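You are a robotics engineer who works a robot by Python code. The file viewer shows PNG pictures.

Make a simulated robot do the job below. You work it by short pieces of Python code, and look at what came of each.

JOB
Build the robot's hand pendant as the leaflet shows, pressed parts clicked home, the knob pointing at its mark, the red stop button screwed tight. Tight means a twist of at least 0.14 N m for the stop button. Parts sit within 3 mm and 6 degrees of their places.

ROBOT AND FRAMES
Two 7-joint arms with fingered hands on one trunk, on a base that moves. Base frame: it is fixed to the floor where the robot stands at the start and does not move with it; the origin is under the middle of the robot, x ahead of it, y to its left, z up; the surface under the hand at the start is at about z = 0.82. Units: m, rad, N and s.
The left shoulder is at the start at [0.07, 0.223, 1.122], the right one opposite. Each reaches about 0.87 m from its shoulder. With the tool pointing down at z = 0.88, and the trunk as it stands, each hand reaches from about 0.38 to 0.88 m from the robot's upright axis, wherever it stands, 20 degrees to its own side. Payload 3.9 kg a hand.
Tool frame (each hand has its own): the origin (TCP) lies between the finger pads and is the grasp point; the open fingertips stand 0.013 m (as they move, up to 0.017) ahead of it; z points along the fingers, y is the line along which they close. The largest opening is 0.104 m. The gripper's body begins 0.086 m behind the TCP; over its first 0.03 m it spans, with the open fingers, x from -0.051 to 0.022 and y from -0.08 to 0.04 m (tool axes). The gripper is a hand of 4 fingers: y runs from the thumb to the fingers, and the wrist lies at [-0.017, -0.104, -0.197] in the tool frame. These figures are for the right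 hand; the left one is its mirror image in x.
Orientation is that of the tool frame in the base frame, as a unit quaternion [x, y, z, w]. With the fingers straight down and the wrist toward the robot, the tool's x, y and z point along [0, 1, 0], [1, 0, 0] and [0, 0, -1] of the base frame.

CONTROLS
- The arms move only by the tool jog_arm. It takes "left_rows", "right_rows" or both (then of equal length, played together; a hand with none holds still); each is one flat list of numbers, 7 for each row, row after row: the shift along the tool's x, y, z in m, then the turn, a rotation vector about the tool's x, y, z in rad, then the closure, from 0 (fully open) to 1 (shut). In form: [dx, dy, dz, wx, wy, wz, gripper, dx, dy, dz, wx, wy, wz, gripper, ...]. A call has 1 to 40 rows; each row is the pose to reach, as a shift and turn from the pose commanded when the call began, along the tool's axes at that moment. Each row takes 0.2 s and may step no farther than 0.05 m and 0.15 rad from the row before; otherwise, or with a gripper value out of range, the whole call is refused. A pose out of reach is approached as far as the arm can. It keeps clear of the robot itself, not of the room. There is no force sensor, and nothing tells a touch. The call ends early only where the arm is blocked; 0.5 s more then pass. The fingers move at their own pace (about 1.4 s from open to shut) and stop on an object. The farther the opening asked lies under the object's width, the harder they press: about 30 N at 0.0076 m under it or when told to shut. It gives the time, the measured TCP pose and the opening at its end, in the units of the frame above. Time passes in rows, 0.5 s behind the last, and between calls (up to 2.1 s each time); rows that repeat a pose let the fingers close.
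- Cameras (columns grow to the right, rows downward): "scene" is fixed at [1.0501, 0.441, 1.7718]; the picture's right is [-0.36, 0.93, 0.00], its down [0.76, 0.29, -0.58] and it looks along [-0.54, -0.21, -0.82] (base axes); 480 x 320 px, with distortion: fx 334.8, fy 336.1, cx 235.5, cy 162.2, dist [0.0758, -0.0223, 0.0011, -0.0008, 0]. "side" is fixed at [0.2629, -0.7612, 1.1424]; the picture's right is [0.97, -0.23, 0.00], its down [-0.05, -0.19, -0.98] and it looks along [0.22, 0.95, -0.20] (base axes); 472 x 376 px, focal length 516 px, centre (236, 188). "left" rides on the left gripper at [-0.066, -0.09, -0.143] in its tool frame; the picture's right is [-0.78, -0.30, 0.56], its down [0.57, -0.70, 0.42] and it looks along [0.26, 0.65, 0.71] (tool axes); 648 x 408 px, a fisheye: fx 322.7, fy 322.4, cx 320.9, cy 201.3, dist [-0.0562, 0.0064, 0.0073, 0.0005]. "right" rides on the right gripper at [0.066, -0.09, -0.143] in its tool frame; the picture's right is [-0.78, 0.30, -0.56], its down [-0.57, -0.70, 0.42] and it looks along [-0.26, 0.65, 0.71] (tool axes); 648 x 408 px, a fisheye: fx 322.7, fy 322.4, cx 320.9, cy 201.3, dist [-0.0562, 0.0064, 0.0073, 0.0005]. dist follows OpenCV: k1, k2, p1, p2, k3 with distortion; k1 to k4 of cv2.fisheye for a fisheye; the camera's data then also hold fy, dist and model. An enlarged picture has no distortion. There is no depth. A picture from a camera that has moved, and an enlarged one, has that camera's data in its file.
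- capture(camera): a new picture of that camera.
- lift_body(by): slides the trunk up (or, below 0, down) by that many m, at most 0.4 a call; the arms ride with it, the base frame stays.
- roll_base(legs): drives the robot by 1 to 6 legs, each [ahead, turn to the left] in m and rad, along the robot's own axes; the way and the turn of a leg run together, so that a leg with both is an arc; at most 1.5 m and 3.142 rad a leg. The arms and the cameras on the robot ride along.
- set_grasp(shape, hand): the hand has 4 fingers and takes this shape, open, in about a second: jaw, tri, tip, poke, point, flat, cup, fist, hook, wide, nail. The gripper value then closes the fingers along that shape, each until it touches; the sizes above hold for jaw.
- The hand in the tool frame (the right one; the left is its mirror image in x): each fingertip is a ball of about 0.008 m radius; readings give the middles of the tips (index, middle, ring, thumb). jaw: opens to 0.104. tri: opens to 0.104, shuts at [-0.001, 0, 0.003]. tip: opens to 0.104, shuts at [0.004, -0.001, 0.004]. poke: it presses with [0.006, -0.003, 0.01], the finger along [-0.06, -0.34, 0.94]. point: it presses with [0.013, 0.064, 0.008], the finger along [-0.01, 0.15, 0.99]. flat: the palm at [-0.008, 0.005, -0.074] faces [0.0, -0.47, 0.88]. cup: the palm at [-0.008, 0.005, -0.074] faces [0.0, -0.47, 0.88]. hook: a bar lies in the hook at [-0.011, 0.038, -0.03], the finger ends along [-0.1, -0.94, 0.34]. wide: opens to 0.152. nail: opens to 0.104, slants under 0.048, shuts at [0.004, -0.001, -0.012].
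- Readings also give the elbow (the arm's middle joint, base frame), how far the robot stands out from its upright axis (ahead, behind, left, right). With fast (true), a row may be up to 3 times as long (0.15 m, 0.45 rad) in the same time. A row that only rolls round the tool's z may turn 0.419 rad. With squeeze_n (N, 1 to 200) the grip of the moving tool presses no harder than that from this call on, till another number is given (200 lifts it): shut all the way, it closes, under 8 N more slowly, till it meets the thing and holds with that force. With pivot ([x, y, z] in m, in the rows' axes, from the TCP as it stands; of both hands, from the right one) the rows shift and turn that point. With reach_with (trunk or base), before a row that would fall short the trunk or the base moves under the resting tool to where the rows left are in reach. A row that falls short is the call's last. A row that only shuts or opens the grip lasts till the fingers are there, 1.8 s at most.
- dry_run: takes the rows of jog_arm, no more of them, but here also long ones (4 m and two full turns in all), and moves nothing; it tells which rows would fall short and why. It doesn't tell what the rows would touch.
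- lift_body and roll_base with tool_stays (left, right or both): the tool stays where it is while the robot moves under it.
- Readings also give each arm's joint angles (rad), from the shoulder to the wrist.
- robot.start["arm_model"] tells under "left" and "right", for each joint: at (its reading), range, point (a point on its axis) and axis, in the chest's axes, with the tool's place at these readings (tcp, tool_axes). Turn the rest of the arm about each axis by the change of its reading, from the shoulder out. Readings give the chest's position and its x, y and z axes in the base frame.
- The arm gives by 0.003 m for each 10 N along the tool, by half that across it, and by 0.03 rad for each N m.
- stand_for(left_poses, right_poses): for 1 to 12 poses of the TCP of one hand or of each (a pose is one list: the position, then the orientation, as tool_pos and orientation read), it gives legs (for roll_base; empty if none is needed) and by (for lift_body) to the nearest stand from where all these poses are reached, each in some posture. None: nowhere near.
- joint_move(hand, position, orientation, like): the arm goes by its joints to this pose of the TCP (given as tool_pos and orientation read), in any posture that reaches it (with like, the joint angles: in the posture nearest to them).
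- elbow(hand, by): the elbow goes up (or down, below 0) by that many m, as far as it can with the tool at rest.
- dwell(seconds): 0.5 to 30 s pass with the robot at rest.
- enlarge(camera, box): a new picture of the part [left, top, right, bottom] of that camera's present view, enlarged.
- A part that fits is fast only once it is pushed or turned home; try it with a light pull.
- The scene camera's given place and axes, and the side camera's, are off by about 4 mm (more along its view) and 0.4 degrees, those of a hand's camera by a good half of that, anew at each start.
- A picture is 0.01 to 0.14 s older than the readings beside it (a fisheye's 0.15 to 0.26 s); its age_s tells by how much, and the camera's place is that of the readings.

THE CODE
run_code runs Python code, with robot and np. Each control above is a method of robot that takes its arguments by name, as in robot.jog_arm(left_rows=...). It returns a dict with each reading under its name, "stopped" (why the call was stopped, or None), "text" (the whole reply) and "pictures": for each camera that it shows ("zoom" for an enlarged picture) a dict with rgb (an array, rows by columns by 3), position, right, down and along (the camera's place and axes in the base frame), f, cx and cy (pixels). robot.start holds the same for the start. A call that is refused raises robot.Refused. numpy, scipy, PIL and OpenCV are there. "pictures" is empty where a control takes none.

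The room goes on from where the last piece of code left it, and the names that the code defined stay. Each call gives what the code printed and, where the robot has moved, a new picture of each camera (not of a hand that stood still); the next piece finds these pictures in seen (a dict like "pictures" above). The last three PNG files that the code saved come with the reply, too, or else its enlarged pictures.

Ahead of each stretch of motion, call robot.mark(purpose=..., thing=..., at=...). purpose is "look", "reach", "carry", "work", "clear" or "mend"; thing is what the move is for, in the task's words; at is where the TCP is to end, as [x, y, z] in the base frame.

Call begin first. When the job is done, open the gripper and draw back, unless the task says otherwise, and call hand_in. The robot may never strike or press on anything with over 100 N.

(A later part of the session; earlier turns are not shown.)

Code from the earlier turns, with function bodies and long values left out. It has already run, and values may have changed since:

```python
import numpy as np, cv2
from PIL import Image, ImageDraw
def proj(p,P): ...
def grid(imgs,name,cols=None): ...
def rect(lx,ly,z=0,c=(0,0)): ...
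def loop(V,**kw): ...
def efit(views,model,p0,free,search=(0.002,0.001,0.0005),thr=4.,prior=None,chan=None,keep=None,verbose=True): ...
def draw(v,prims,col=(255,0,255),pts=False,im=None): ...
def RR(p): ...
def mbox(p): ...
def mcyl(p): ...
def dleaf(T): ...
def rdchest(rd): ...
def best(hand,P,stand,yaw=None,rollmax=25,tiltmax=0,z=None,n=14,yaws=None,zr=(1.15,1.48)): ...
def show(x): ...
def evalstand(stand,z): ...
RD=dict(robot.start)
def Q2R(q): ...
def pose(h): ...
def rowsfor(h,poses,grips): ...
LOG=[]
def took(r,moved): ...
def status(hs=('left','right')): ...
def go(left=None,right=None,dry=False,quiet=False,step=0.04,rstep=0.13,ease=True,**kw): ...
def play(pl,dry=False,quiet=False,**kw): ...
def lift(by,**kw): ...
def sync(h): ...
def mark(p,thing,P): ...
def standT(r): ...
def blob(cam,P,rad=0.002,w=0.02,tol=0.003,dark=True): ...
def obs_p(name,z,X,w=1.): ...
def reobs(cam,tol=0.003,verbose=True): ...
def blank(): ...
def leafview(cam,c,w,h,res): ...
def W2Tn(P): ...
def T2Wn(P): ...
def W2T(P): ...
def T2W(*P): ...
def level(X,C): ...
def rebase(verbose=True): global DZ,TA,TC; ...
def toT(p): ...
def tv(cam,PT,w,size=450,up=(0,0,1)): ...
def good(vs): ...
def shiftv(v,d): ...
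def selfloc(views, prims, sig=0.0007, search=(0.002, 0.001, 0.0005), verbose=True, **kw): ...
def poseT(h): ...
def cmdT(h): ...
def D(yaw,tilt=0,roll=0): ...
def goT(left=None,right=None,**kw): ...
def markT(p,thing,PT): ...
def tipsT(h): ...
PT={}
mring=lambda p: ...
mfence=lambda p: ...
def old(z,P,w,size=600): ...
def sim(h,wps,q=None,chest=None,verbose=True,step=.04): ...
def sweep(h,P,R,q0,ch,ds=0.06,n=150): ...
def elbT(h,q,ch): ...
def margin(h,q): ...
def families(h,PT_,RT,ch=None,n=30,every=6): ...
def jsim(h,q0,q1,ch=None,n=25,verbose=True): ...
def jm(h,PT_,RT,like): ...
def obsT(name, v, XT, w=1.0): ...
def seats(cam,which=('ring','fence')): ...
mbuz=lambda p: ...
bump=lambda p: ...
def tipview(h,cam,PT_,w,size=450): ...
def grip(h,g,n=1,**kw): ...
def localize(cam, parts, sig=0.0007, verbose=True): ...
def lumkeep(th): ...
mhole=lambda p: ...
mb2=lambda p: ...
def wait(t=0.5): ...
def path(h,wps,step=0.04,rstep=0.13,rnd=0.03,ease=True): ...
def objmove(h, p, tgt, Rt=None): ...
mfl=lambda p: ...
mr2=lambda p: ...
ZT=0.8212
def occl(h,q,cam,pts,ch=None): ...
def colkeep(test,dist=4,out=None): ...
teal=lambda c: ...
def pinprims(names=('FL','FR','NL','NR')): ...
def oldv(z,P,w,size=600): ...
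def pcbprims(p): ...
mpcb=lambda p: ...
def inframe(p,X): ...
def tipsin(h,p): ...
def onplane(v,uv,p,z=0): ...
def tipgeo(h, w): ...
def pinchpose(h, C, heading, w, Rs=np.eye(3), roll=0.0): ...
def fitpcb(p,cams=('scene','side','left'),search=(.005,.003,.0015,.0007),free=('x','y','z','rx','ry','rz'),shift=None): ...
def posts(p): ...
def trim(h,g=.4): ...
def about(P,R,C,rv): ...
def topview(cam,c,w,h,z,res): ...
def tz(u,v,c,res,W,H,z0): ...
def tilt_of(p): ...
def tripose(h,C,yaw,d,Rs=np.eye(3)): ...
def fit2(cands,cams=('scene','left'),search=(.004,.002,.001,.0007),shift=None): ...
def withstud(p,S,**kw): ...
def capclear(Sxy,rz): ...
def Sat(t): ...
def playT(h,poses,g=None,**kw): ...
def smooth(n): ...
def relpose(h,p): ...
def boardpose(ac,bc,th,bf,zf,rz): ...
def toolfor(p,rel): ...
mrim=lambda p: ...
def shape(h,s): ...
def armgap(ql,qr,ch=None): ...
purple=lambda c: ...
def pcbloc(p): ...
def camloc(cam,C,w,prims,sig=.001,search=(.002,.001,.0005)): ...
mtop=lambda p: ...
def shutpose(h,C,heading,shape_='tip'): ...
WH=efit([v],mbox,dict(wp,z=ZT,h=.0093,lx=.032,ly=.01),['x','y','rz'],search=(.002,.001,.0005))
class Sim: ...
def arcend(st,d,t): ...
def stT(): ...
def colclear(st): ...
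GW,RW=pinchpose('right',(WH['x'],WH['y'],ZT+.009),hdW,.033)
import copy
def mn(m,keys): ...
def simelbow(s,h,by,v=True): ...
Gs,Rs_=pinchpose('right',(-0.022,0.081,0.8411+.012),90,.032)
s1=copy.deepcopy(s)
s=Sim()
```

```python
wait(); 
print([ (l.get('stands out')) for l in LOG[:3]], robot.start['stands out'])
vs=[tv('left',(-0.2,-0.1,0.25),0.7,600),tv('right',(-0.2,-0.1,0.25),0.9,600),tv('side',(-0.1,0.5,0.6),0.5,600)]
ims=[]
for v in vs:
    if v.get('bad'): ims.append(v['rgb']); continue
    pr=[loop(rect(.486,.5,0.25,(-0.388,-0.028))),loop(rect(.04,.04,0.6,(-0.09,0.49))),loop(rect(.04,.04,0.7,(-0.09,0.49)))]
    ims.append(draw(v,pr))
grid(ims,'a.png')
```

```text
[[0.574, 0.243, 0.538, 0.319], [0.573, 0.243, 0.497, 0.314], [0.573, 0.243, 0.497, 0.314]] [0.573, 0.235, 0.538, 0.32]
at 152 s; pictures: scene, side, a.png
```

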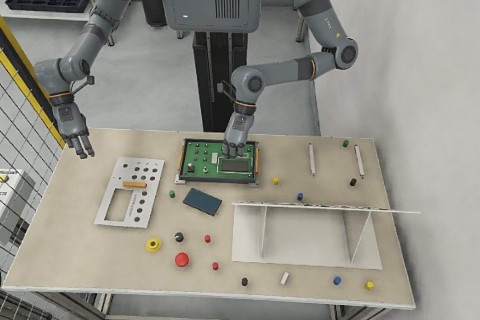

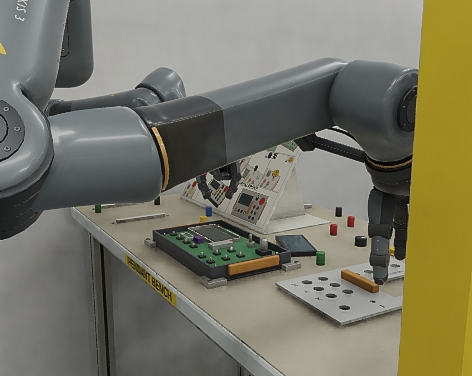

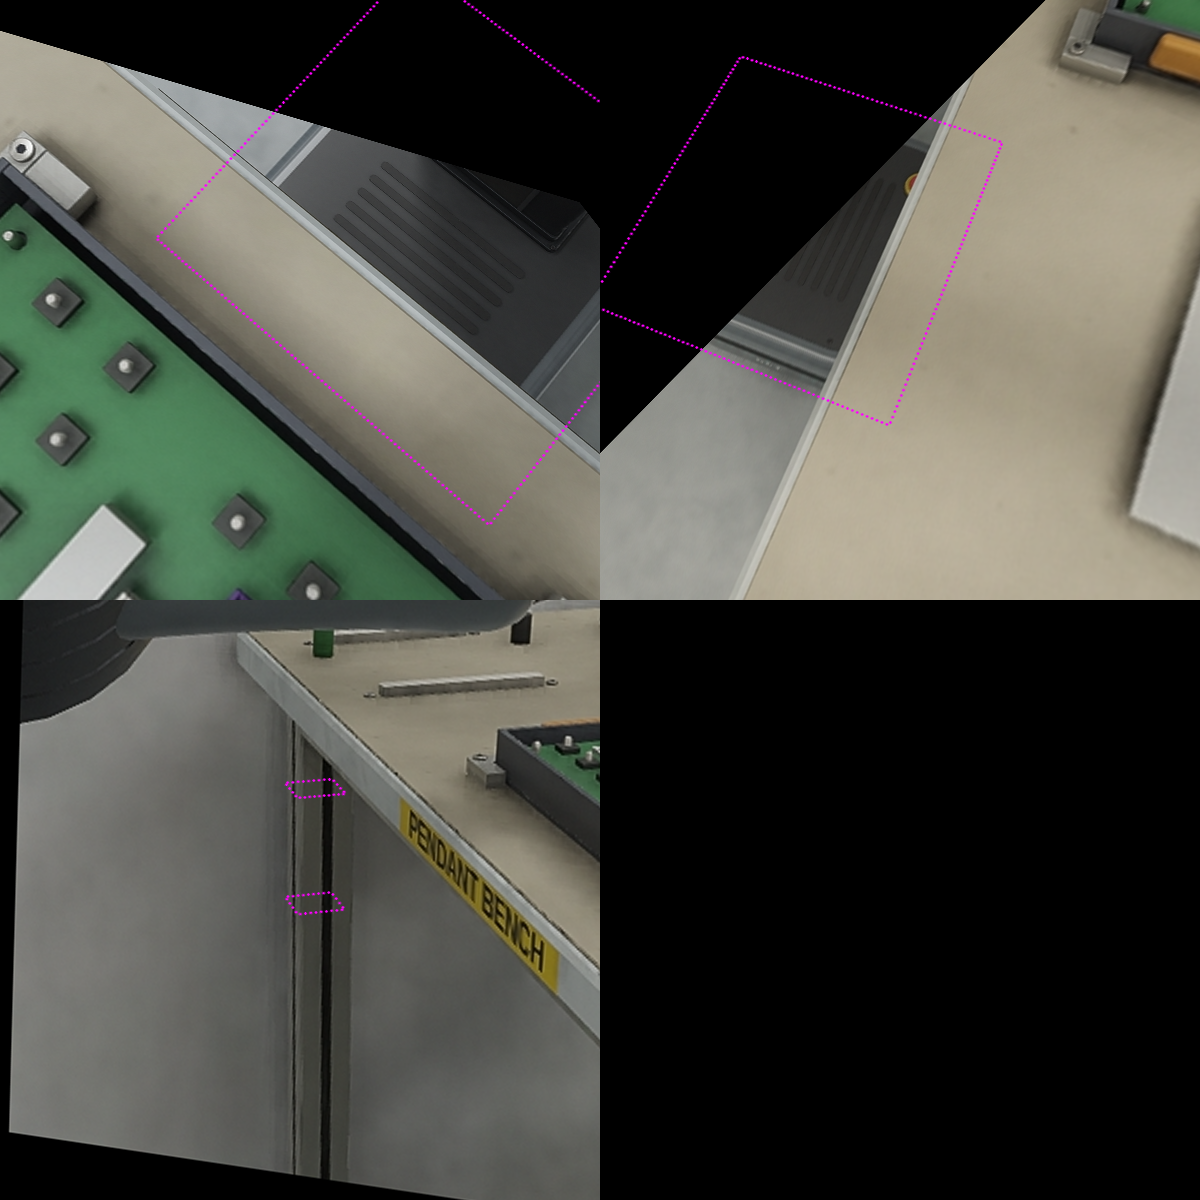

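```python
P0=robot.start['pictures']; ims=[]
for c in('left','right'):
    p=P0[c]; im=p['rgb'].copy()
    for L,col in((.24,(255,0,255)),(.33,(0,255,255))):
        V=np.array([[L,.24,.25],[L,-.24,.25],[-.24,-.24,.25],[-.24,.24,.25],[L,.24,.25]])
        X=np.vstack([V[i]+(V[i+1]-V[i])*t for i in range(4) for t in np.linspace(0,1,25)])
        ok=(X-p['position'])@p['along']>0
        for u in proj(p,X[ok]):
            if abs(u).max()<2000: cv2.circle(im,(int(u[0]),int(u[1])),1,col,-1)
    ims.append(cv2.resize(im,None,fx=1.4,fy=1.4))
Image.fromarray(np.hstack(ims)).save('a.png')
print(robot.start['text'][:1500])
```

```text
time_s: 0.0
left_tool_pos: [0.4111, 0.4434, 1.042]
left_orientation: [0.707, 0.707, 0.0, -0.001]
left_finger_gap: 0.1038
left_shape: jaw
left_fingertips: [[-0.0125, 0.0584, 0.0034], [0.0109, 0.0602, 0.0032], [0.0346, 0.0602, 0.0005], [0.0, -0.0591, 0.0013]]
left_joint angles: [-0.014, 0.916, 0.721, 2.337, 1.164, -1.874, 0.274]
left_elbow: [0.088, 0.4627, 0.9615]
right_tool_pos: [0.4956, 0.0973, 1.1151]
right_orientation: [0.707, 0.707, -0.001, 0.001]
right_finger_gap: 0.1035
right_shape: jaw
right_fingertips: [[0.0119, 0.0585, 0.0029], [-0.0112, 0.06, 0.0041], [-0.0356, 0.0589, 0.0006], [-0.0003, -0.0596, 0.001]]
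right_joint angles: [1.871, 0.646, -1.129, 1.567, -1.824, 1.649, -1.845]
right_elbow: [0.355, -0.2542, 1.2595]
trunk travel left (down, up): [-0.575, 0.365]
robot x, y, heading: [-0.0004, -0.0003, -0.001]
stands out: [0.573, 0.235, 0.538, 0.32]
chest position: [-0.0, -0.0006, 1.1218]
chest axes: [[1.0, 0.0, -0.0002], [0.0, 1.0, -0.0002], [0.0002, 0.0002, 1.0]]
at 152 s; pictures: a.png
```

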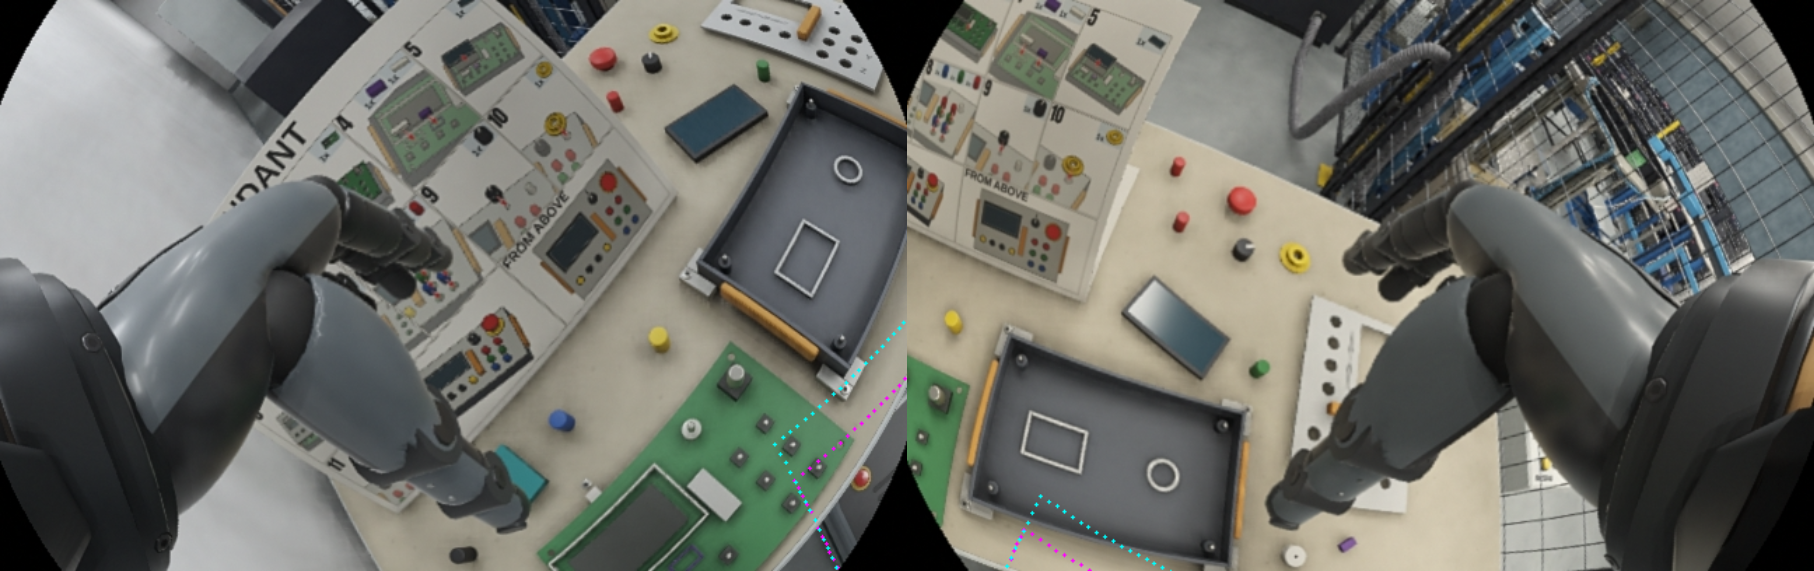

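```python
def roll(legs,**kw):
    ch0=rdchest(RD); r=robot.roll_base(legs=legs,**kw); took(r,('left','right'))
    for h in('left','right'):
        if kw.get('tool_stays') not in(h,'both'): sync(h)
    print('stand',np.round(stT(),3),'col %.3f'%colclear(stT())); return r
markT('reach','white plug',GW)
shape('right','tip')
r=roll([[0.2,0.7]]); status(); print(r['text'][:200])
blank()
```

```text
stand [-0.196  0.041  0.698] col 0.027
left T [0.0709 0.3664 0.9313] err mm [0. 0. 0.] mrad [0. 0. 0.] gap 0.0273 q [0.117, 0.754, -0.937, 2.302, 0.005, -1.293, 0.944] {'leaf': 0.088, 'wall': 0.088, 'fence': 0.774, 'table': 0.185, 'body': 0.073} chest z 1.3027
right T [0.3596 0.009  0.9288] err mm [0. 0. 0.] mrad [0. 0. 0.] gap 0.0941 q [-0.445, 0.613, 0.204, 2.222, 0.852, -1.154, -0.271] {'leaf': 0.075, 'wall': 0.52, 'fence': 0.223, 'table': 0.159, 'body': 0.171} chest z 1.3027
time_s: 155.2
left_tool_pos: [0.4, 0.5265, 0.9296]
left_orientation: [0.4, 0.917, 0.002, 0.0]
left_finger_gap: 0.0273
left_shape: tip
left_fingertips: [[-0.0085, 0.02, 0.004], [0.0113, -0.0026, -0.046
at 155 s; pictures: scene, right, left, side, a.png
```

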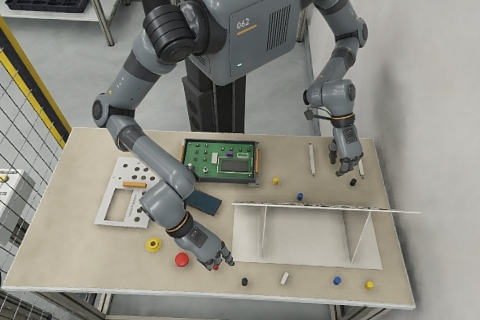

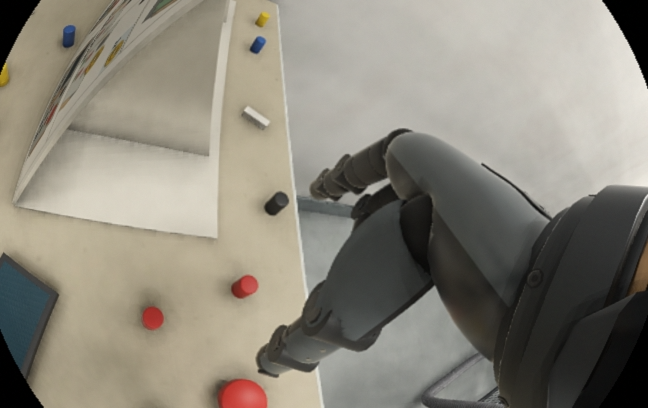

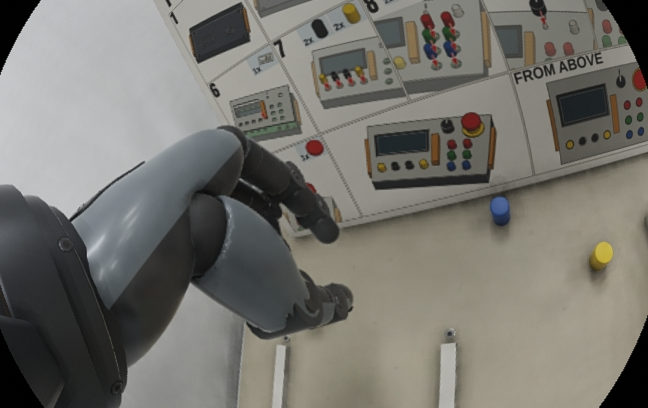

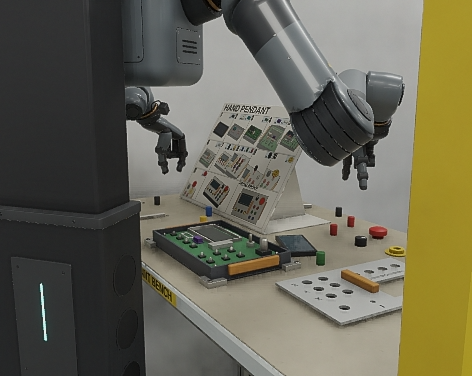

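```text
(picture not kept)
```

```python
wait()
ims=[]
def refit(nm,p,model,cams,free,w=0.07,search=(.003,.0015,.0007),**kw):
    C=(p['x'],p['y'],p['z']+.008); vs=good([tv(c,C,w,320) for c in cams]); print(nm,end=' ')
    q=efit(vs,model,p,free,search=search,**kw)
    for v in vs: ims.append(draw(v,model(q)))
    return q
W2=refit('white',WH,mbox,('scene','right'),['x','y','rz'])
NEW={}
for nm in('blkF','redF','redN','bluF','yelF'): NEW[nm]=refit(nm,dict(PT[nm],z=ZT,r=.0079,h=.023),mcyl,('scene','right'),['x','y'])
for nm in('bluN','yelN'): NEW[nm]=refit(nm,dict(PT[nm],z=ZT,r=.0079,h=.023),mcyl,('scene','left'),['x','y'])
grid(ims,'a.png',4)
```

```text
white {'x': 0.3795, 'y': 0.2096, 'rz': -0.4693} ['scene n=188 med=0.08', 'right n=146 med=0.25']
blkF {'x': 0.3947, 'y': 0.1004} ['scene n=41 med=0.21', 'right n=78 med=0.03']
redF {'x': 0.3566, 'y': 0.0178} ['scene n=37 med=0.41', 'right n=67 med=0.07']
redN {'x': 0.2789, 'y': -0.0118} ['scene n=2 med=0.16', 'right n=54 med=0.04']
bluF {'x': 0.3784, 'y': 0.35} ['scene n=38 med=0.43', 'right n=88 med=0.05']
yelF {'x': 0.386, 'y': 0.4328} ['scene n=50 med=0.58', 'right n=90 med=0.04']
bluN {'x': 0.129, 'y': 0.2676} ['scene n=38 med=0.22', 'left n=29 med=0.35']
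yelN {'x': 0.0701, 'y': 0.1929} ['scene n=64 med=0.18', 'left n=65 med=0.09']
at 163 s; pictures: scene, side, a.png
```

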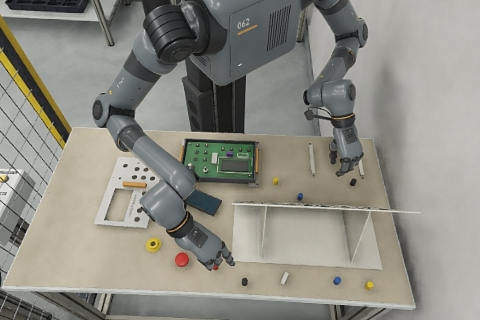

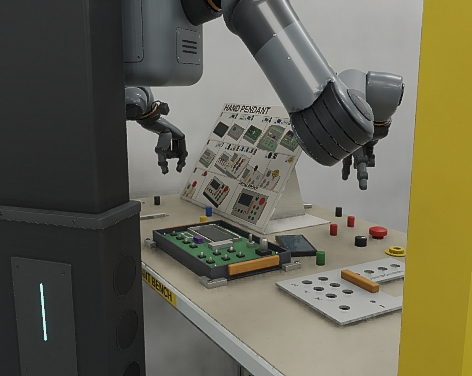

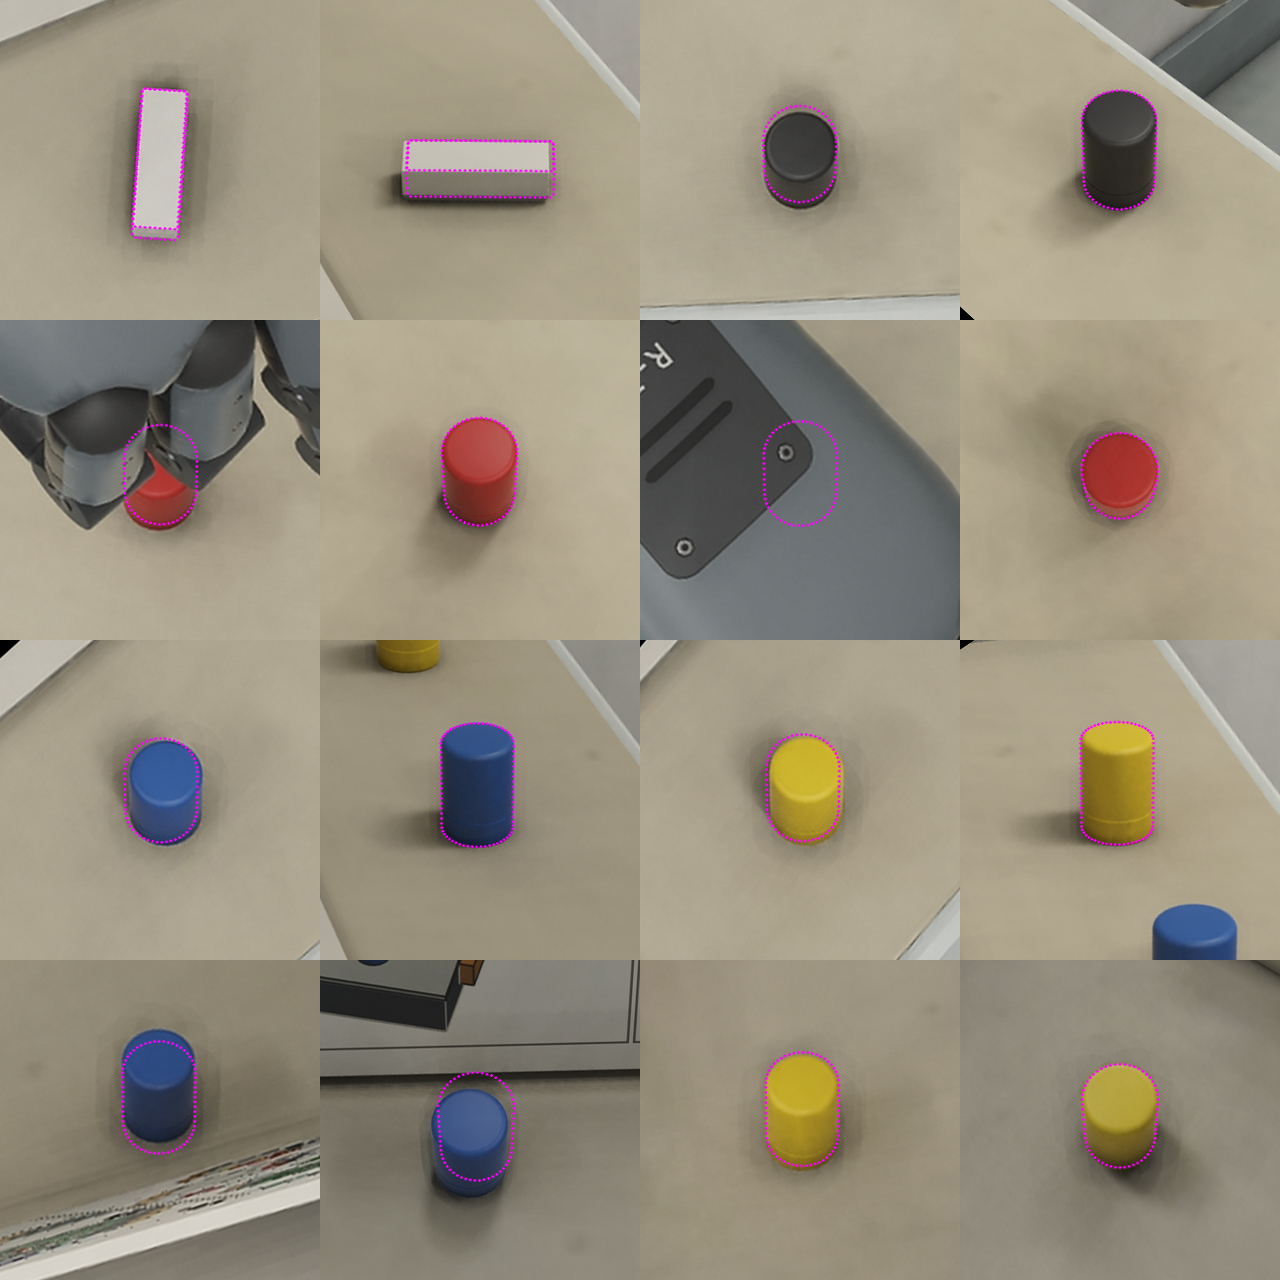

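```python
for nm in('blkF','redF','redN','bluF','yelF','yelN'): PT[nm]=NEW[nm]
PT['bluN']=refit('bluN',dict(NEW['bluN'],x=.125),mcyl,('scene','left'),['x','y'])
WH=dict(W2,x=.3793); hdW=np.degrees(WH['rz'])+180
GW,RW=pinchpose('right',(WH['x'],WH['y'],ZT+.009),hdW,.033)
s=Sim(); print(s.jog('right',[((0.44,0.10,0.91),RW)]))
goT(right=[((0.44,0.10,0.91),RW,0.54)])
r=robot.elbow(hand='right',by=0.15); took(r,('right',)); print(r['text'][:120]); status(('right',)); print(W2T(RD['right_elbow']))
s=Sim(); print(s.jog('right',[(GW+[0.005,-.02,.05],RW),(GW+[0,0,.02],RW),(GW,RW)]))
blank()
```

```text
bluN {'x': 0.126, 'y': 0.2685} ['scene n=72 med=0.10', 'left n=64 med=0.48']
jog right q=[0.46, 0.81, -0.22, 1.26, 1.52, -1.72, -1.65] elb=[ 0.24 -0.14  1.14] {'col': 0.027}
{'l.leaf': 0.085, 'l.wall': 0.087, 'l.fence': 0.776, 'l.table': 0.184, 'l.body': 0.073, 'l.lim': 0.21, 'r.leaf': 0.072, 'r.wall': 0.416, 'r.fence': 0.224, 'r.table': 0.162, 'r.body': 0.18, 'r.lim': 0.28, 'arms': 0.325, 'col': 0.027, 'err': 9}
right T [0.4396 0.1013 0.9106] err mm [-0.4  1.3  0.6] mrad [-4.  2. -4.] gap 0.0518 q [0.476, 0.801, -0.225, 1.241, 1.515, -1.73, -1.653] {'leaf': 0.091, 'wall': 0.415, 'fence': 0.367, 'table': 0.212, 'body': 0.197} chest z 1.3018
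time_s: 170.6
left_tool_pos: [0.3992, 0.5274, 0.9286]
left_orientation: [0.4, 0.917, 0.001, 0.0]
left_finger_gap: 0.0273
right T [0.4399 0.1017 0.9101] err mm [-0.1  1.7  0.1] mrad [-4. -0. -5.] gap 0.0471 q [1.101, 1.192, -1.503, 1.185, 2.442, -1.234, -1.892] {'leaf': 0.097, 'wall': 0.414, 'fence': 0.375, 'table': 0.219, 'body': 0.232} chest z 1.302
[ 0.2928 -0.1258  1.2887]
jog right q=[1.07, 0.89, -1.52, 1.09, 2.38, -1.04, -1.79] elb=[ 0.29 -0.05  1.24] {'r.leaf': 0.059, 'col': 0.027}
{'l.leaf': 0.085, 'l.wall': 0.087, 'l.fence': 0.776, 'l.table': 0.184, 'l.body': 0.072, 'l.lim': 0.21, 'r.leaf': 0.059, 'r.wall': 0.303, 'r.fence': 0.383, 'r.table': 0.126, 'r.body': 0.204, 'r.lim': 0.43, 'arms': 0.25, 'col': 0.027, 'err': 9}
at 171 s; pictures: scene, right, side, a.png
```

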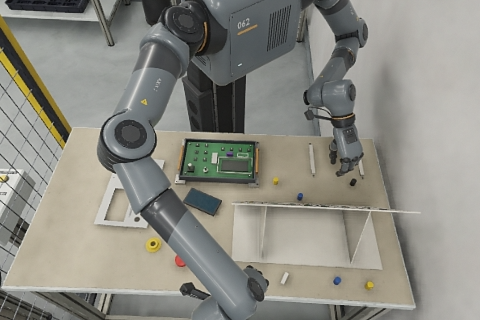

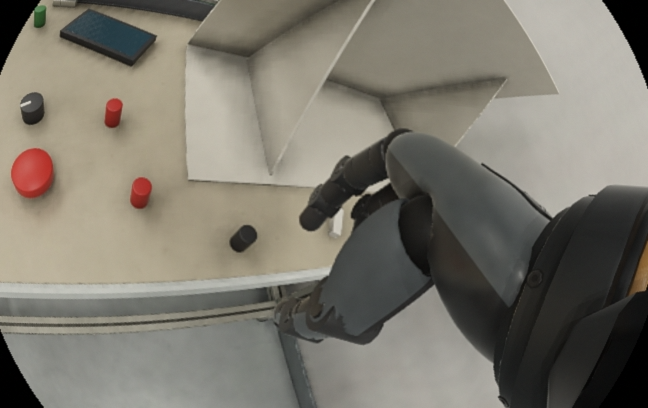

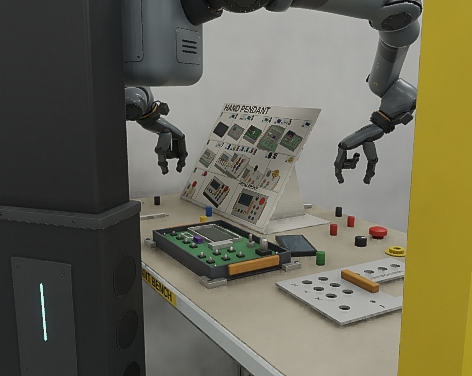

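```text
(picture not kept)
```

```python
goT(right=[(GW+[0.004,-.015,.045],RW),(GW+[0,0,.02],RW,None,.02),(GW+[0,0,.0015],RW,None,.01)])
wait()
print(tipsT('right').round(4)); print(tipsin('right',WH))
ims=[]
for c in('scene','right','side'):
    v=tv(c,(WH['x'],WH['y'],ZT+.008),.09,450); ims.append(draw(v,mbox(WH)) if not v.get('bad') else v['rgb'])
grid(ims,'a.png',3)
```

```text
right T [0.3824 0.2148 0.8361] err mm [0.9 1.9 1.2] mrad [-2.  2. -3.] gap 0.0469 q [1.065, 0.866, -1.504, 1.054, 2.365, -1.063, -1.784] {'leaf': 0.066, 'wall': 0.3, 'fence': 0.444, 'table': 0.128, 'body': 0.202} chest z 1.3045
[[0.3529 0.225  0.8323]
 [0.3925 0.2204 0.8818]
 [0.4077 0.2332 0.8895]
 [0.4072 0.1952 0.8325]]
[[-30.5   1.8  11.1]
 [  6.9  15.6  60.6]
 [ 14.6  33.9  68.3]
 [ 31.4  -0.2  11.3]]
at 173 s; pictures: scene, right, side, a.png
```

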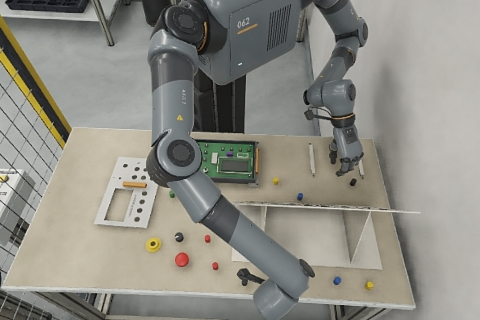

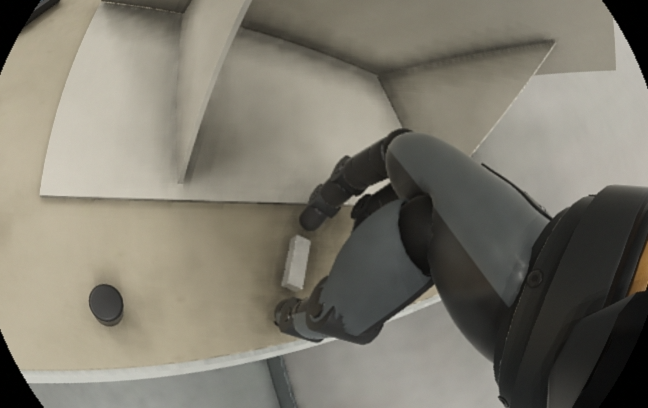

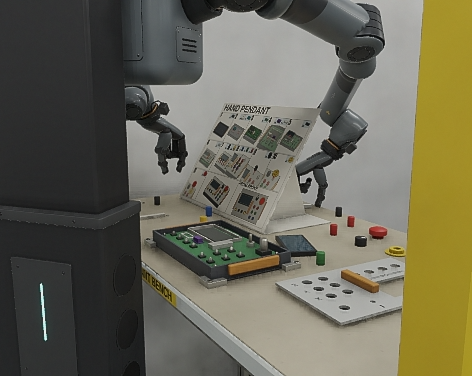

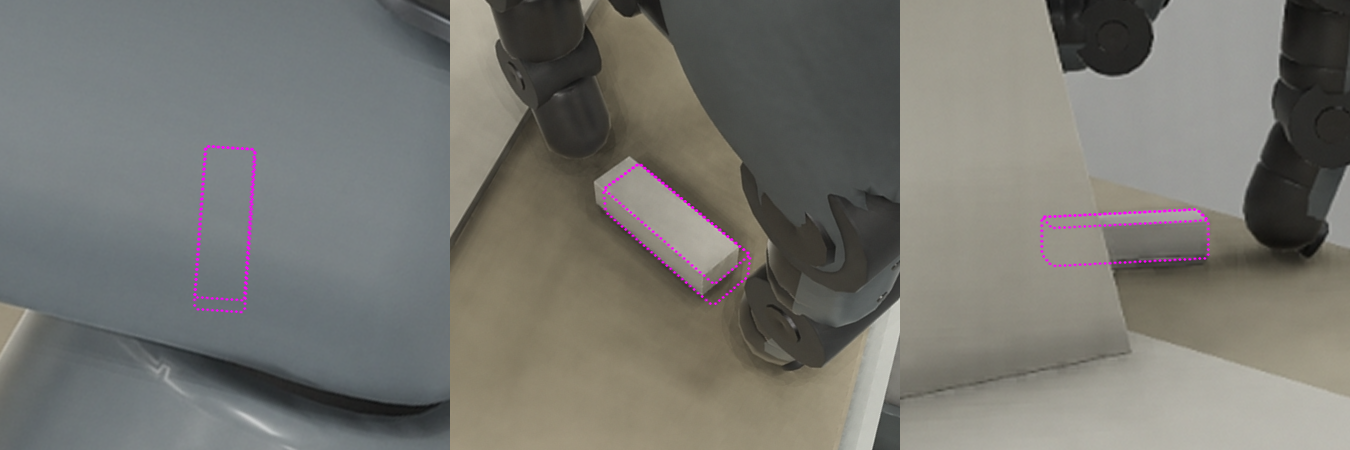

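```python
P,R=cmdT('right'); ey=RR(WH)[:,1]
goT(right=[(P-0.0008*ey+[0,0,-.0023],R)],quiet=True)
grip('right',1.0,squeeze_n=4)
wait()
print(RD['right_finger_gap']); print(tipsin('right',WH))
ims=[]
for c in('right','side'):
    v=tv(c,(WH['x'],WH['y'],ZT+.008),.07,500); ims.append(draw(v,mbox(WH)) if not v.get('bad') else v['rgb'])
grid(ims,'a.png',2)
```

```text
right gap 0.0231 [[8.0, 15.9, 5.4], [-10.1, -2.6, -49.8], [-29.9, -6.2, -58.0], [-0.3, -27.8, 3.1]]
0.0251
[[-15.7  -0.3   9.3]
 [  7.3  14.9  66.6]
 [ 14.3  32.4  74.4]
 [ 28.4  -0.4  10.1]]
at 176 s; pictures: scene, right, side, a.png
```

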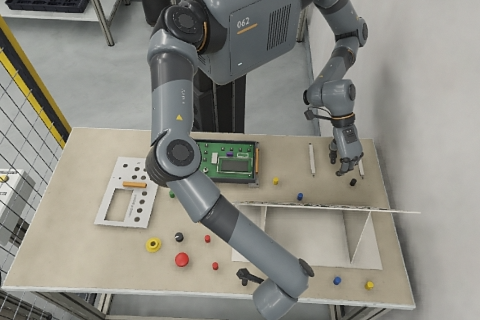

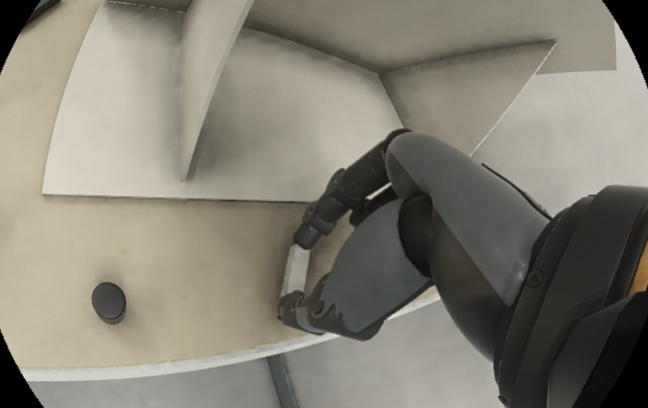

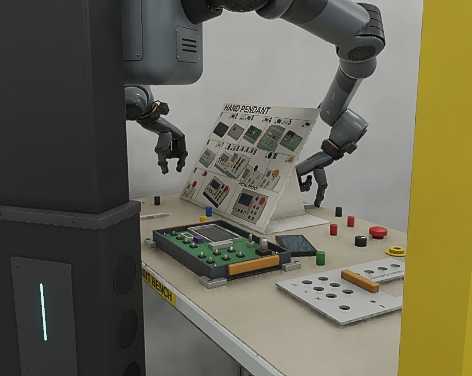

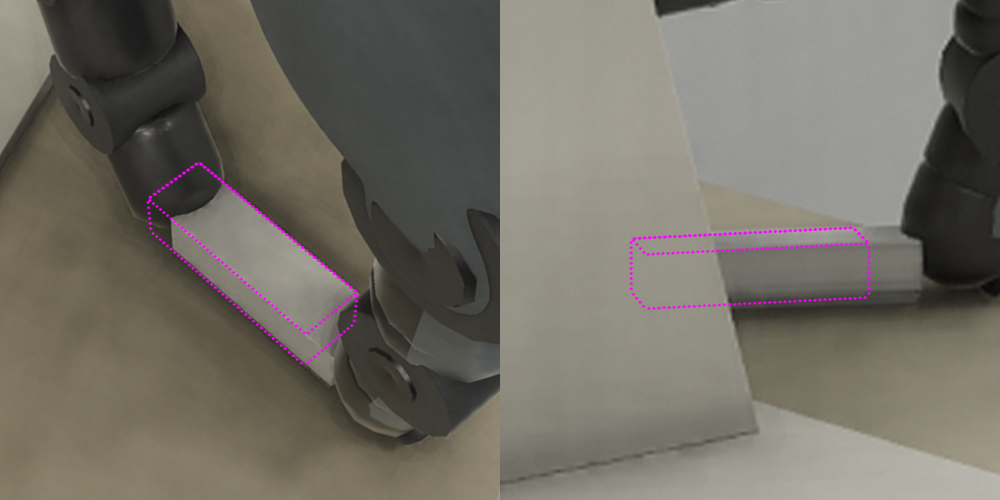

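```python
P,R=cmdT('right')
markT('carry','white plug',Gs)
goT(right=[(P+[0,0,.006],R,None,.003),(P+[0,0,.035],R,None,.008)])
wait()
print(RD['right_finger_gap'],RD['right_fingertips'])
t=tipsT('right'); Cm=(t[0]+t[3])/2; Wh=dict(WH,x=Cm[0],y=Cm[1],z=Cm[2]-.0093)
ims=[]
for c in('right','side'):
    v=tv(c,Cm,.07,500); ims.append(draw(v,mbox(Wh)) if not v.get('bad') else v['rgb'])
grid(ims,'a.png',2)
```

```text
right T [0.382  0.2129 0.8679] err mm [0.7 0.7 0.3] mrad [-5. -3. -4.] gap 0.0247 q [1.124, 0.956, -1.532, 1.183, 2.382, -1.052, -1.728] {'leaf': 0.075, 'wall': 0.301, 'fence': 0.439, 'table': 0.16, 'body': 0.212} chest z 1.304
0.0247 [[0.008, 0.0167, 0.004], [-0.0114, -0.0033, -0.053], [-0.0299, -0.0067, -0.0609], [-0.0012, -0.0271, 0.0028]]
at 178 s; pictures: scene, right, side, a.png
```

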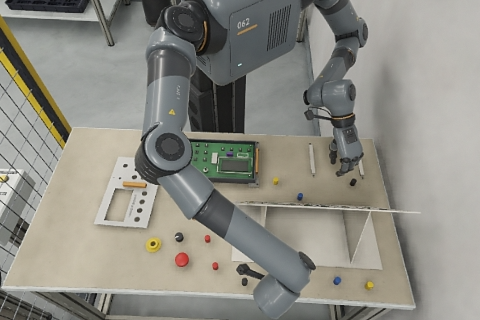

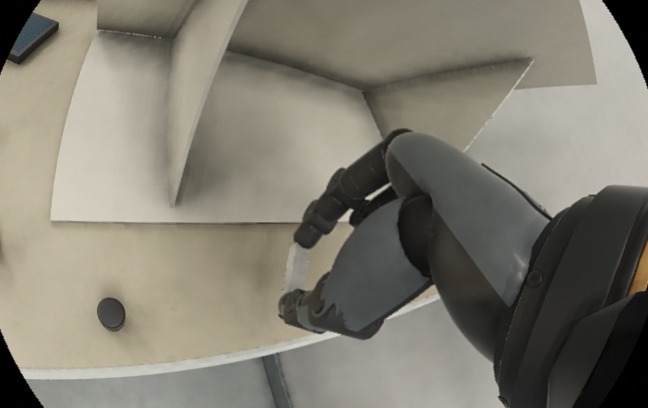

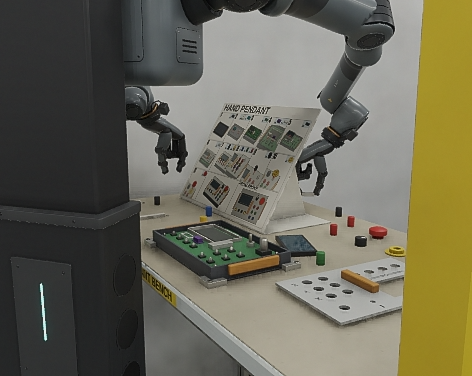

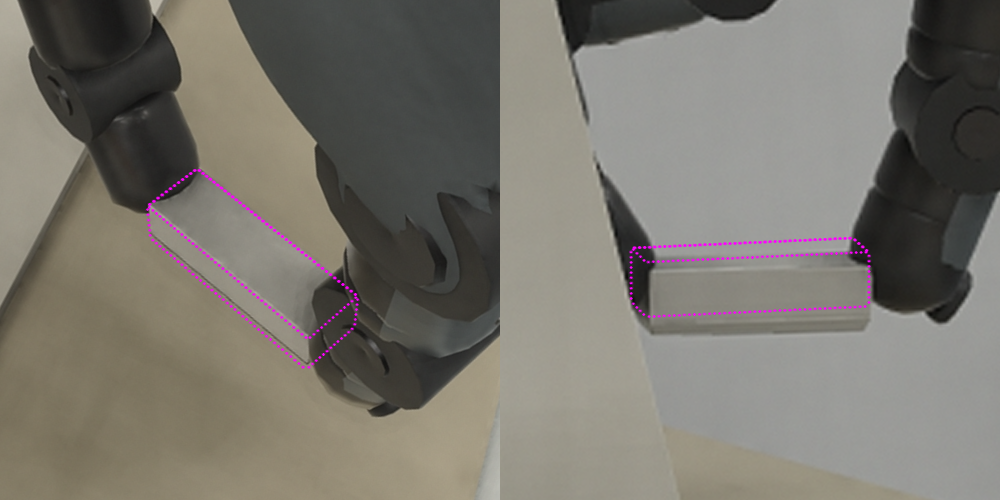

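```python
ims=[]
for k in range(2):
    t=tipsT('right'); Cm=(t[0]+t[3])/2
    vs=[tv('right',Cm,.06,500),tv('side',Cm,.06,500)]
    print(RD['time_s'],RD['right_fingertips'],RD['right_finger_gap'])
    for v in vs:
        ims.append(v['rgb'])
    if k==0: wait(1.5)
grid(ims,'a.png',2)
```

```text
178.0 [[0.008, 0.0167, 0.004], [-0.0114, -0.0033, -0.053], [-0.0299, -0.0067, -0.0609], [-0.0012, -0.0271, 0.0028]] 0.0247
179.5 [[0.008, 0.0167, 0.004], [-0.0114, -0.0033, -0.053], [-0.0299, -0.0067, -0.0609], [-0.0012, -0.0271, 0.0028]] 0.0247
at 180 s; pictures: scene, side, a.png
```

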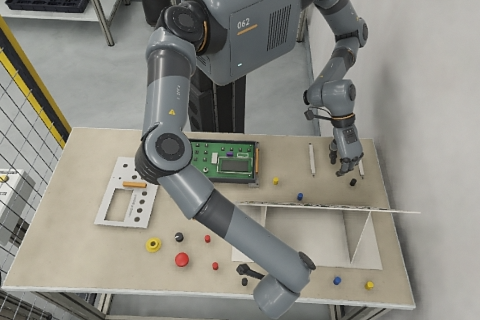

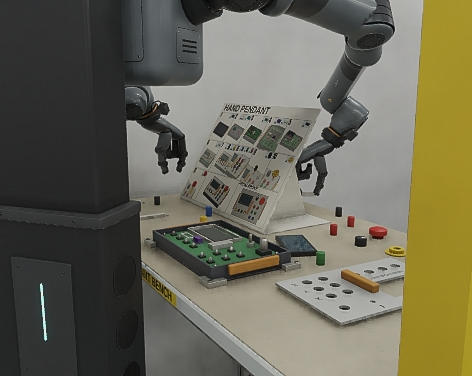

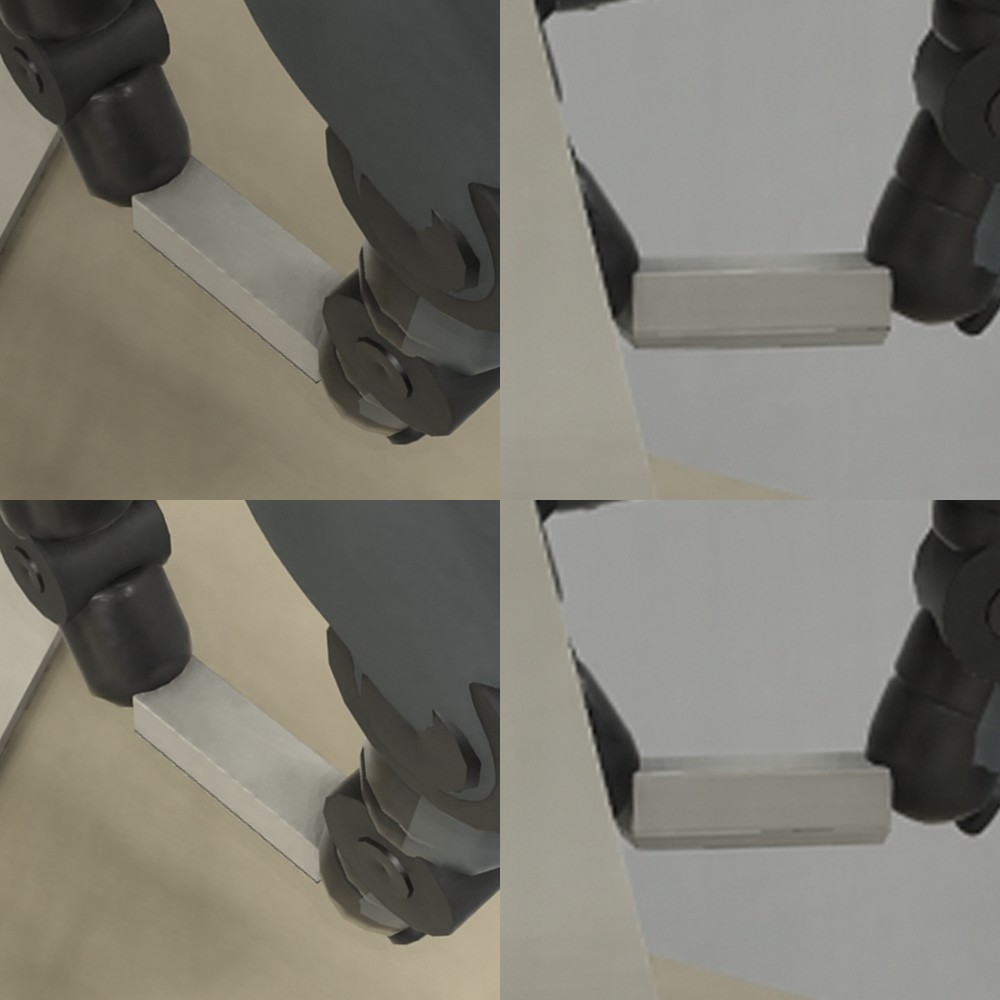

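```python
s0=Sim(); s0.jog('right',[((0.40,0.18,0.895),RW),((0.44,0.08,0.91),RW)])
for by in(-.10,-.13,-.155):
  s1=copy.deepcopy(s0); simelbow(s1,'right',by)
  s1.jog('right',[((0.34,0.0,0.92),D(85))])
  for d,t in[(-.21,-.7),(-.21,-.4)]:
    s2=copy.deepcopy(s1); ms=[s2.roll(d,t,v=False)]
    ms.append(s2.jog('right',[(Gs+[0,0,.06],Rs_),(Gs,Rs_)],v=False))
    ms.append(s2.jog('right',[(Gs+[0,0,.06],Rs_),((.154,-.041,.88),D(-23)),((.154,-.041,.835),D(-23))],v=False))
    ms.append(s2.jog('right',[((.154,-.041,.89),D(-23)),((.024,.055,.89),D(0)),((.024,.055,.855),D(0))],v=False))
    ms.append(s2.jog('right',[((.024,.055,.9),D(0)),((.109,-.262,.9),D(-2)),((.109,-.262,.84),D(-2))],v=False))
    ms.append(s2.jog('right',[((.109,-.262,.92),D(-2)),((-.007,-.015,.92),D(90)),((-.007,-.015,.865),D(90))],v=False))
    print('   ',d,t,np.round(s2.st,3))
    for k in('r.fence','r.body','r.lim','r.leaf','arms'): print('       ',k,[m[k] for m in ms])
blank()
```

```text
jog right q=[1.08, 1.25, -1.51, 1.23, 2.45, -1.23, -1.92] elb=[ 0.29 -0.14  1.29] {'r.leaf': 0.063, 'col': 0.027}
elbow -0.105 [ 0.51  1.04 -0.52  1.28  1.83 -1.54 -1.7 ] [ 0.26 -0.17  1.19] {'leaf': 0.104, 'wall': 0.436, 'fence': 0.331, 'table': 0.218, 'body': 0.226}
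jog right q=[-0.61, 1.74, -0.04, 2.15, 1.88, -0.36, -0.71] elb=[ 0.18 -0.31  1.35] {'r.leaf': 0.066, 'col': 0.027}
    -0.21 -0.7 [-0.389 -0.029 -0.002]
        r.fence [-0.022, 0.008, 0.156, 0.258, 0.108, 0.056]
        r.body [0.268, 0.097, 0.028, 0.028, 0.032, 0.132]
        r.lim [0.37, 0.12, 0.44, 0.43, 0.42, 0.27]
        r.leaf [0.079, 0.13, 0.06, 0.067, 0.105, 0.134]
        arms [0.335, -0.039, -0.039, -0.054, -0.063, -0.005]
    -0.21 -0.4 [-0.379 -0.058  0.298]
        r.fence [-0.027, -0.029, 0.133, 0.23, 0.059, 0.005]
        r.body [0.268, 0.085, 0.063, 0.044, 0.041, 0.109]
        r.lim [0.37, 0.13, 0.31, 0.42, 0.24, 0.09]
        r.leaf [0.069, 0.13, 0.06, 0.067, 0.105, 0.134]
        arms [0.335, -0.005, -0.005, -0.037, -0.043, 0.077]
elbow -0.133 [ 0.45  0.93 -0.33  1.28  1.67 -1.64 -1.68] [ 0.24 -0.16  1.16] {'leaf': 0.104, 'wall': 0.436, 'fence': 0.331, 'table': 0.218, 'body': 0.214}
jog right q=[-0.56, 1.09, 0.16, 2.16, 1.41, -0.91, -0.65] elb=[ 0.09 -0.34  1.19] {'r.leaf': 0.066, 'col': 0.027}
    -0.21 -0.7 [-0.389 -0.029 -0.002]
        r.fence [0.014, 0.049, 0.179, 0.277, 0.153, 0.091]
        r.body [0.241, 0.078, 0.003, 0.003, 0.013, 0.119]
        r.lim [0.36, 0.13, 0.32, 0.32, 0.37, 0.28]
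        r.leaf [0.079, 0.13, 0.06, 0.067, 0.105, 0.134]
        arms [0.335, -0.044, -0.044, -0.056, -0.065, -0.005]
    -0.21 -0.4 [-0.379 -0.058  0.298]
        r.fence [-0.007, -0.006, 0.155, 0.258, 0.114, 0.035]
        r.body [0.241, 0.068, 0.031, 0.028, 0.027, 0.106]
        r.lim [0.36, 0.13, 0.32, 0.41, 0.26, 0.1]
        r.leaf [0.069, 0.13, 0.06, 0.067, 0.105, 0.134]
        arms [0.335, -0.005, -0.005, -0.041, -0.047, 0.077]
elbow -0.159 [ 0.41  0.81 -0.16  1.28  1.5  -1.76 -1.68] [ 0.23 -0.15  1.14] {'leaf': 0.101, 'wall': 0.436, 'fence': 0.331, 'table': 0.207, 'body': 0.198}
jog right q=[-0.45, 0.71, 0.25, 2.15, 1.21, -1.25, -0.74] elb=[ 0.05 -0.29  1.11] {'r.leaf': 0.066, 'col': 0.027}
    -0.21 -0.7 [-0.389 -0.029 -0.002]
        r.fence [0.026, 0.049, 0.217, 0.277, 0.211, 0.146]
        r.body [0.19, 0.048, -0.027, -0.029, -0.017, 0.087]
        r.lim [0.36, 0.15, 0.17, 0.17, 0.23, 0.3]
        r.leaf [0.079, 0.13, 0.06, 0.067, 0.105, 0.134]
        arms [0.336, -0.047, -0.047, -0.058, -0.066, -0.005]
    -0.21 -0.4 [-0.379 -0.058  0.298]
        r.fence [0.055, 0.062, 0.188, 0.264, 0.182, 0.088]
        r.body [0.19, 0.043, -0.012, -0.015, -0.015, 0.086]
        r.lim [0.36, 0.15, 0.21, 0.2, 0.24, 0.11]
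        r.leaf [0.069, 0.13, 0.06, 0.067, 0.105, 0.134]
        arms [0.336, -0.005, -0.005, -0.046, -0.05, 0.077]
at 180 s; pictures: a.png
```

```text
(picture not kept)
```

```python
goT(right=[((0.40,0.18,0.895),RW),((0.44,0.08,0.91),RW)],step=.03,quiet=True)
r=robot.elbow(hand='right',by=-0.15); took(r,('right',)); status(('right',)); print(W2T(RD['right_elbow']))
for tp_,yw in(((0.34,0.0,0.92),85),((0.34,0.0,0.92),70),((0.33,0.0,0.92),60),((0.32,-0.01,0.92),70)):
    s1=Sim(); m0=s1.jog('right',[(tp_,D(yw))],v=False); m=s1.roll(-.21,-.4,v=False); s1.jog('left',[((0.02,0.30,0.95),D(-10))],v=False); m2=s1.jog('right',[(Gs+[0,0,.06],Rs_),(Gs,Rs_)],v=False)
    print(tp_,yw,m0['r.leaf'],m['r.leaf'],m['r.fence'],m2['r.fence'],m2['r.body'],m2['r.lim'],m2['arms'],m2['l.wall'],np.round(s1.q['right'],2))
print(RD['right_finger_gap']); blank()
```

```text
right T [0.4419 0.0805 0.9105] err mm [1.9 0.5 0.5] mrad [-2.  2. -8.] gap 0.0251 q [0.44, 0.848, -0.223, 1.257, 1.557, -1.721, -1.679] {'leaf': 0.105, 'wall': 0.434, 'fence': 0.354, 'table': 0.218, 'body': 0.204} chest z 1.3037
[ 0.231  -0.149   1.1455]
(0.34, 0.0, 0.92) 85 0.066 0.069 0.031 0.038 0.053 0.14 0.147 0.072 [-0.    0.38 -0.85  2.03  0.36 -1.08 -0.18]
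(0.34, 0.0, 0.92) 70 0.07 0.077 0.049 0.061 0.053 0.12 0.147 0.072 [-0.    0.38 -0.84  2.03  0.36 -1.08 -0.18]
(0.33, 0.0, 0.92) 60 0.064 0.075 0.067 0.084 0.052 0.1 0.147 0.072 [-0.01  0.37 -0.84  2.03  0.36 -1.08 -0.18]
(0.32, -0.01, 0.92) 70 0.061 0.069 0.055 0.074 0.052 0.09 0.147 0.072 [-0.01  0.37 -0.84  2.03  0.36 -1.08 -0.19]
0.0251
at 183 s; pictures: scene, right, side, a.png
```

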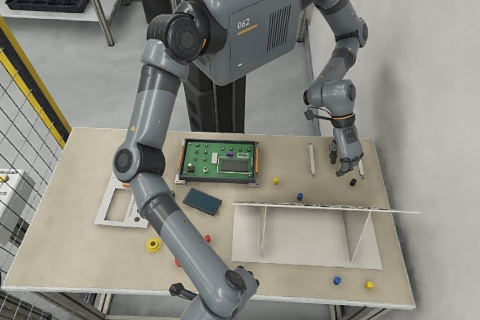

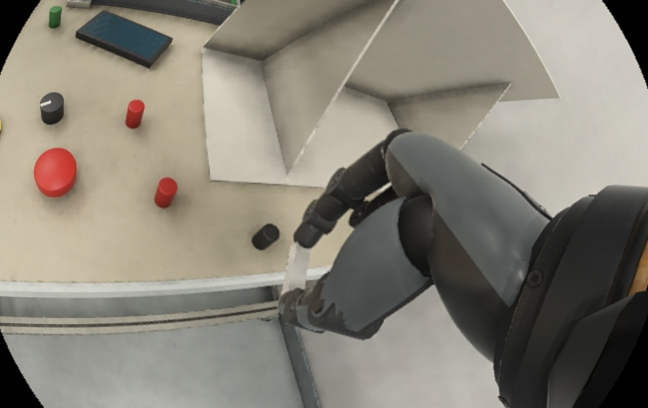

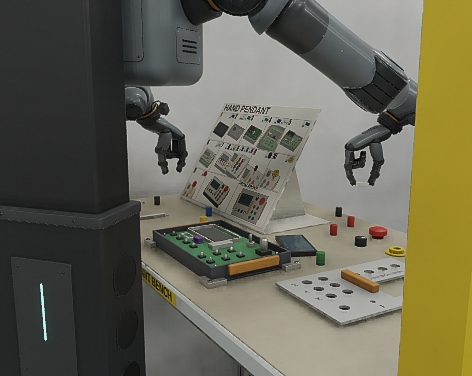

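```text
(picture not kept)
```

```python
goT(right=[((0.345,0.0,0.915),D(70))],step=.03,quiet=True)
s1=Sim(); m=s1.roll(-.21,-.4); print(m)
if min(m['r.fence'],m['r.leaf'],m['l.wall'],m['l.leaf'])>.04:
    roll([[-0.21,-0.4]]); status()
blank()
```

```text
roll [-0.379 -0.058  0.298] L[-0.    0.14  0.93] R[ 0.11 -0.31  0.92] {'r.fence': 0.053, 'col': 0.049}
{'l.leaf': 0.088, 'l.wall': 0.093, 'l.fence': 0.615, 'l.table': 0.185, 'l.body': 0.073, 'l.lim': 0.21, 'r.leaf': 0.083, 'r.wall': 0.559, 'r.fence': 0.053, 'r.table': 0.184, 'r.body': 0.191, 'r.lim': 0.31, 'arms': 0.336, 'col': 0.049}
stand [-0.381 -0.059  0.301] col 0.263
left T [-0.0074  0.1363  0.9314] err mm [0. 0. 0.] mrad [0. 0. 0.] gap 0.0273 q [0.119, 0.754, -0.937, 2.302, 0.005, -1.297, 0.942] {'leaf': 0.158, 'wall': 0.153, 'fence': 0.613, 'table': 0.194, 'body': 0.073} chest z 1.3011
right T [ 0.101  -0.3071  0.9166] err mm [0. 0. 0.] mrad [0. 0. 0.] gap 0.0248 q [-0.506, 0.733, 0.197, 2.203, 1.033, -1.08, -0.433] {'leaf': 0.326, 'wall': 0.782, 'fence': 0.063, 'table': 0.201, 'body': 0.191} chest z 1.3011
at 188 s; pictures: scene, right, left, side, a.png
```

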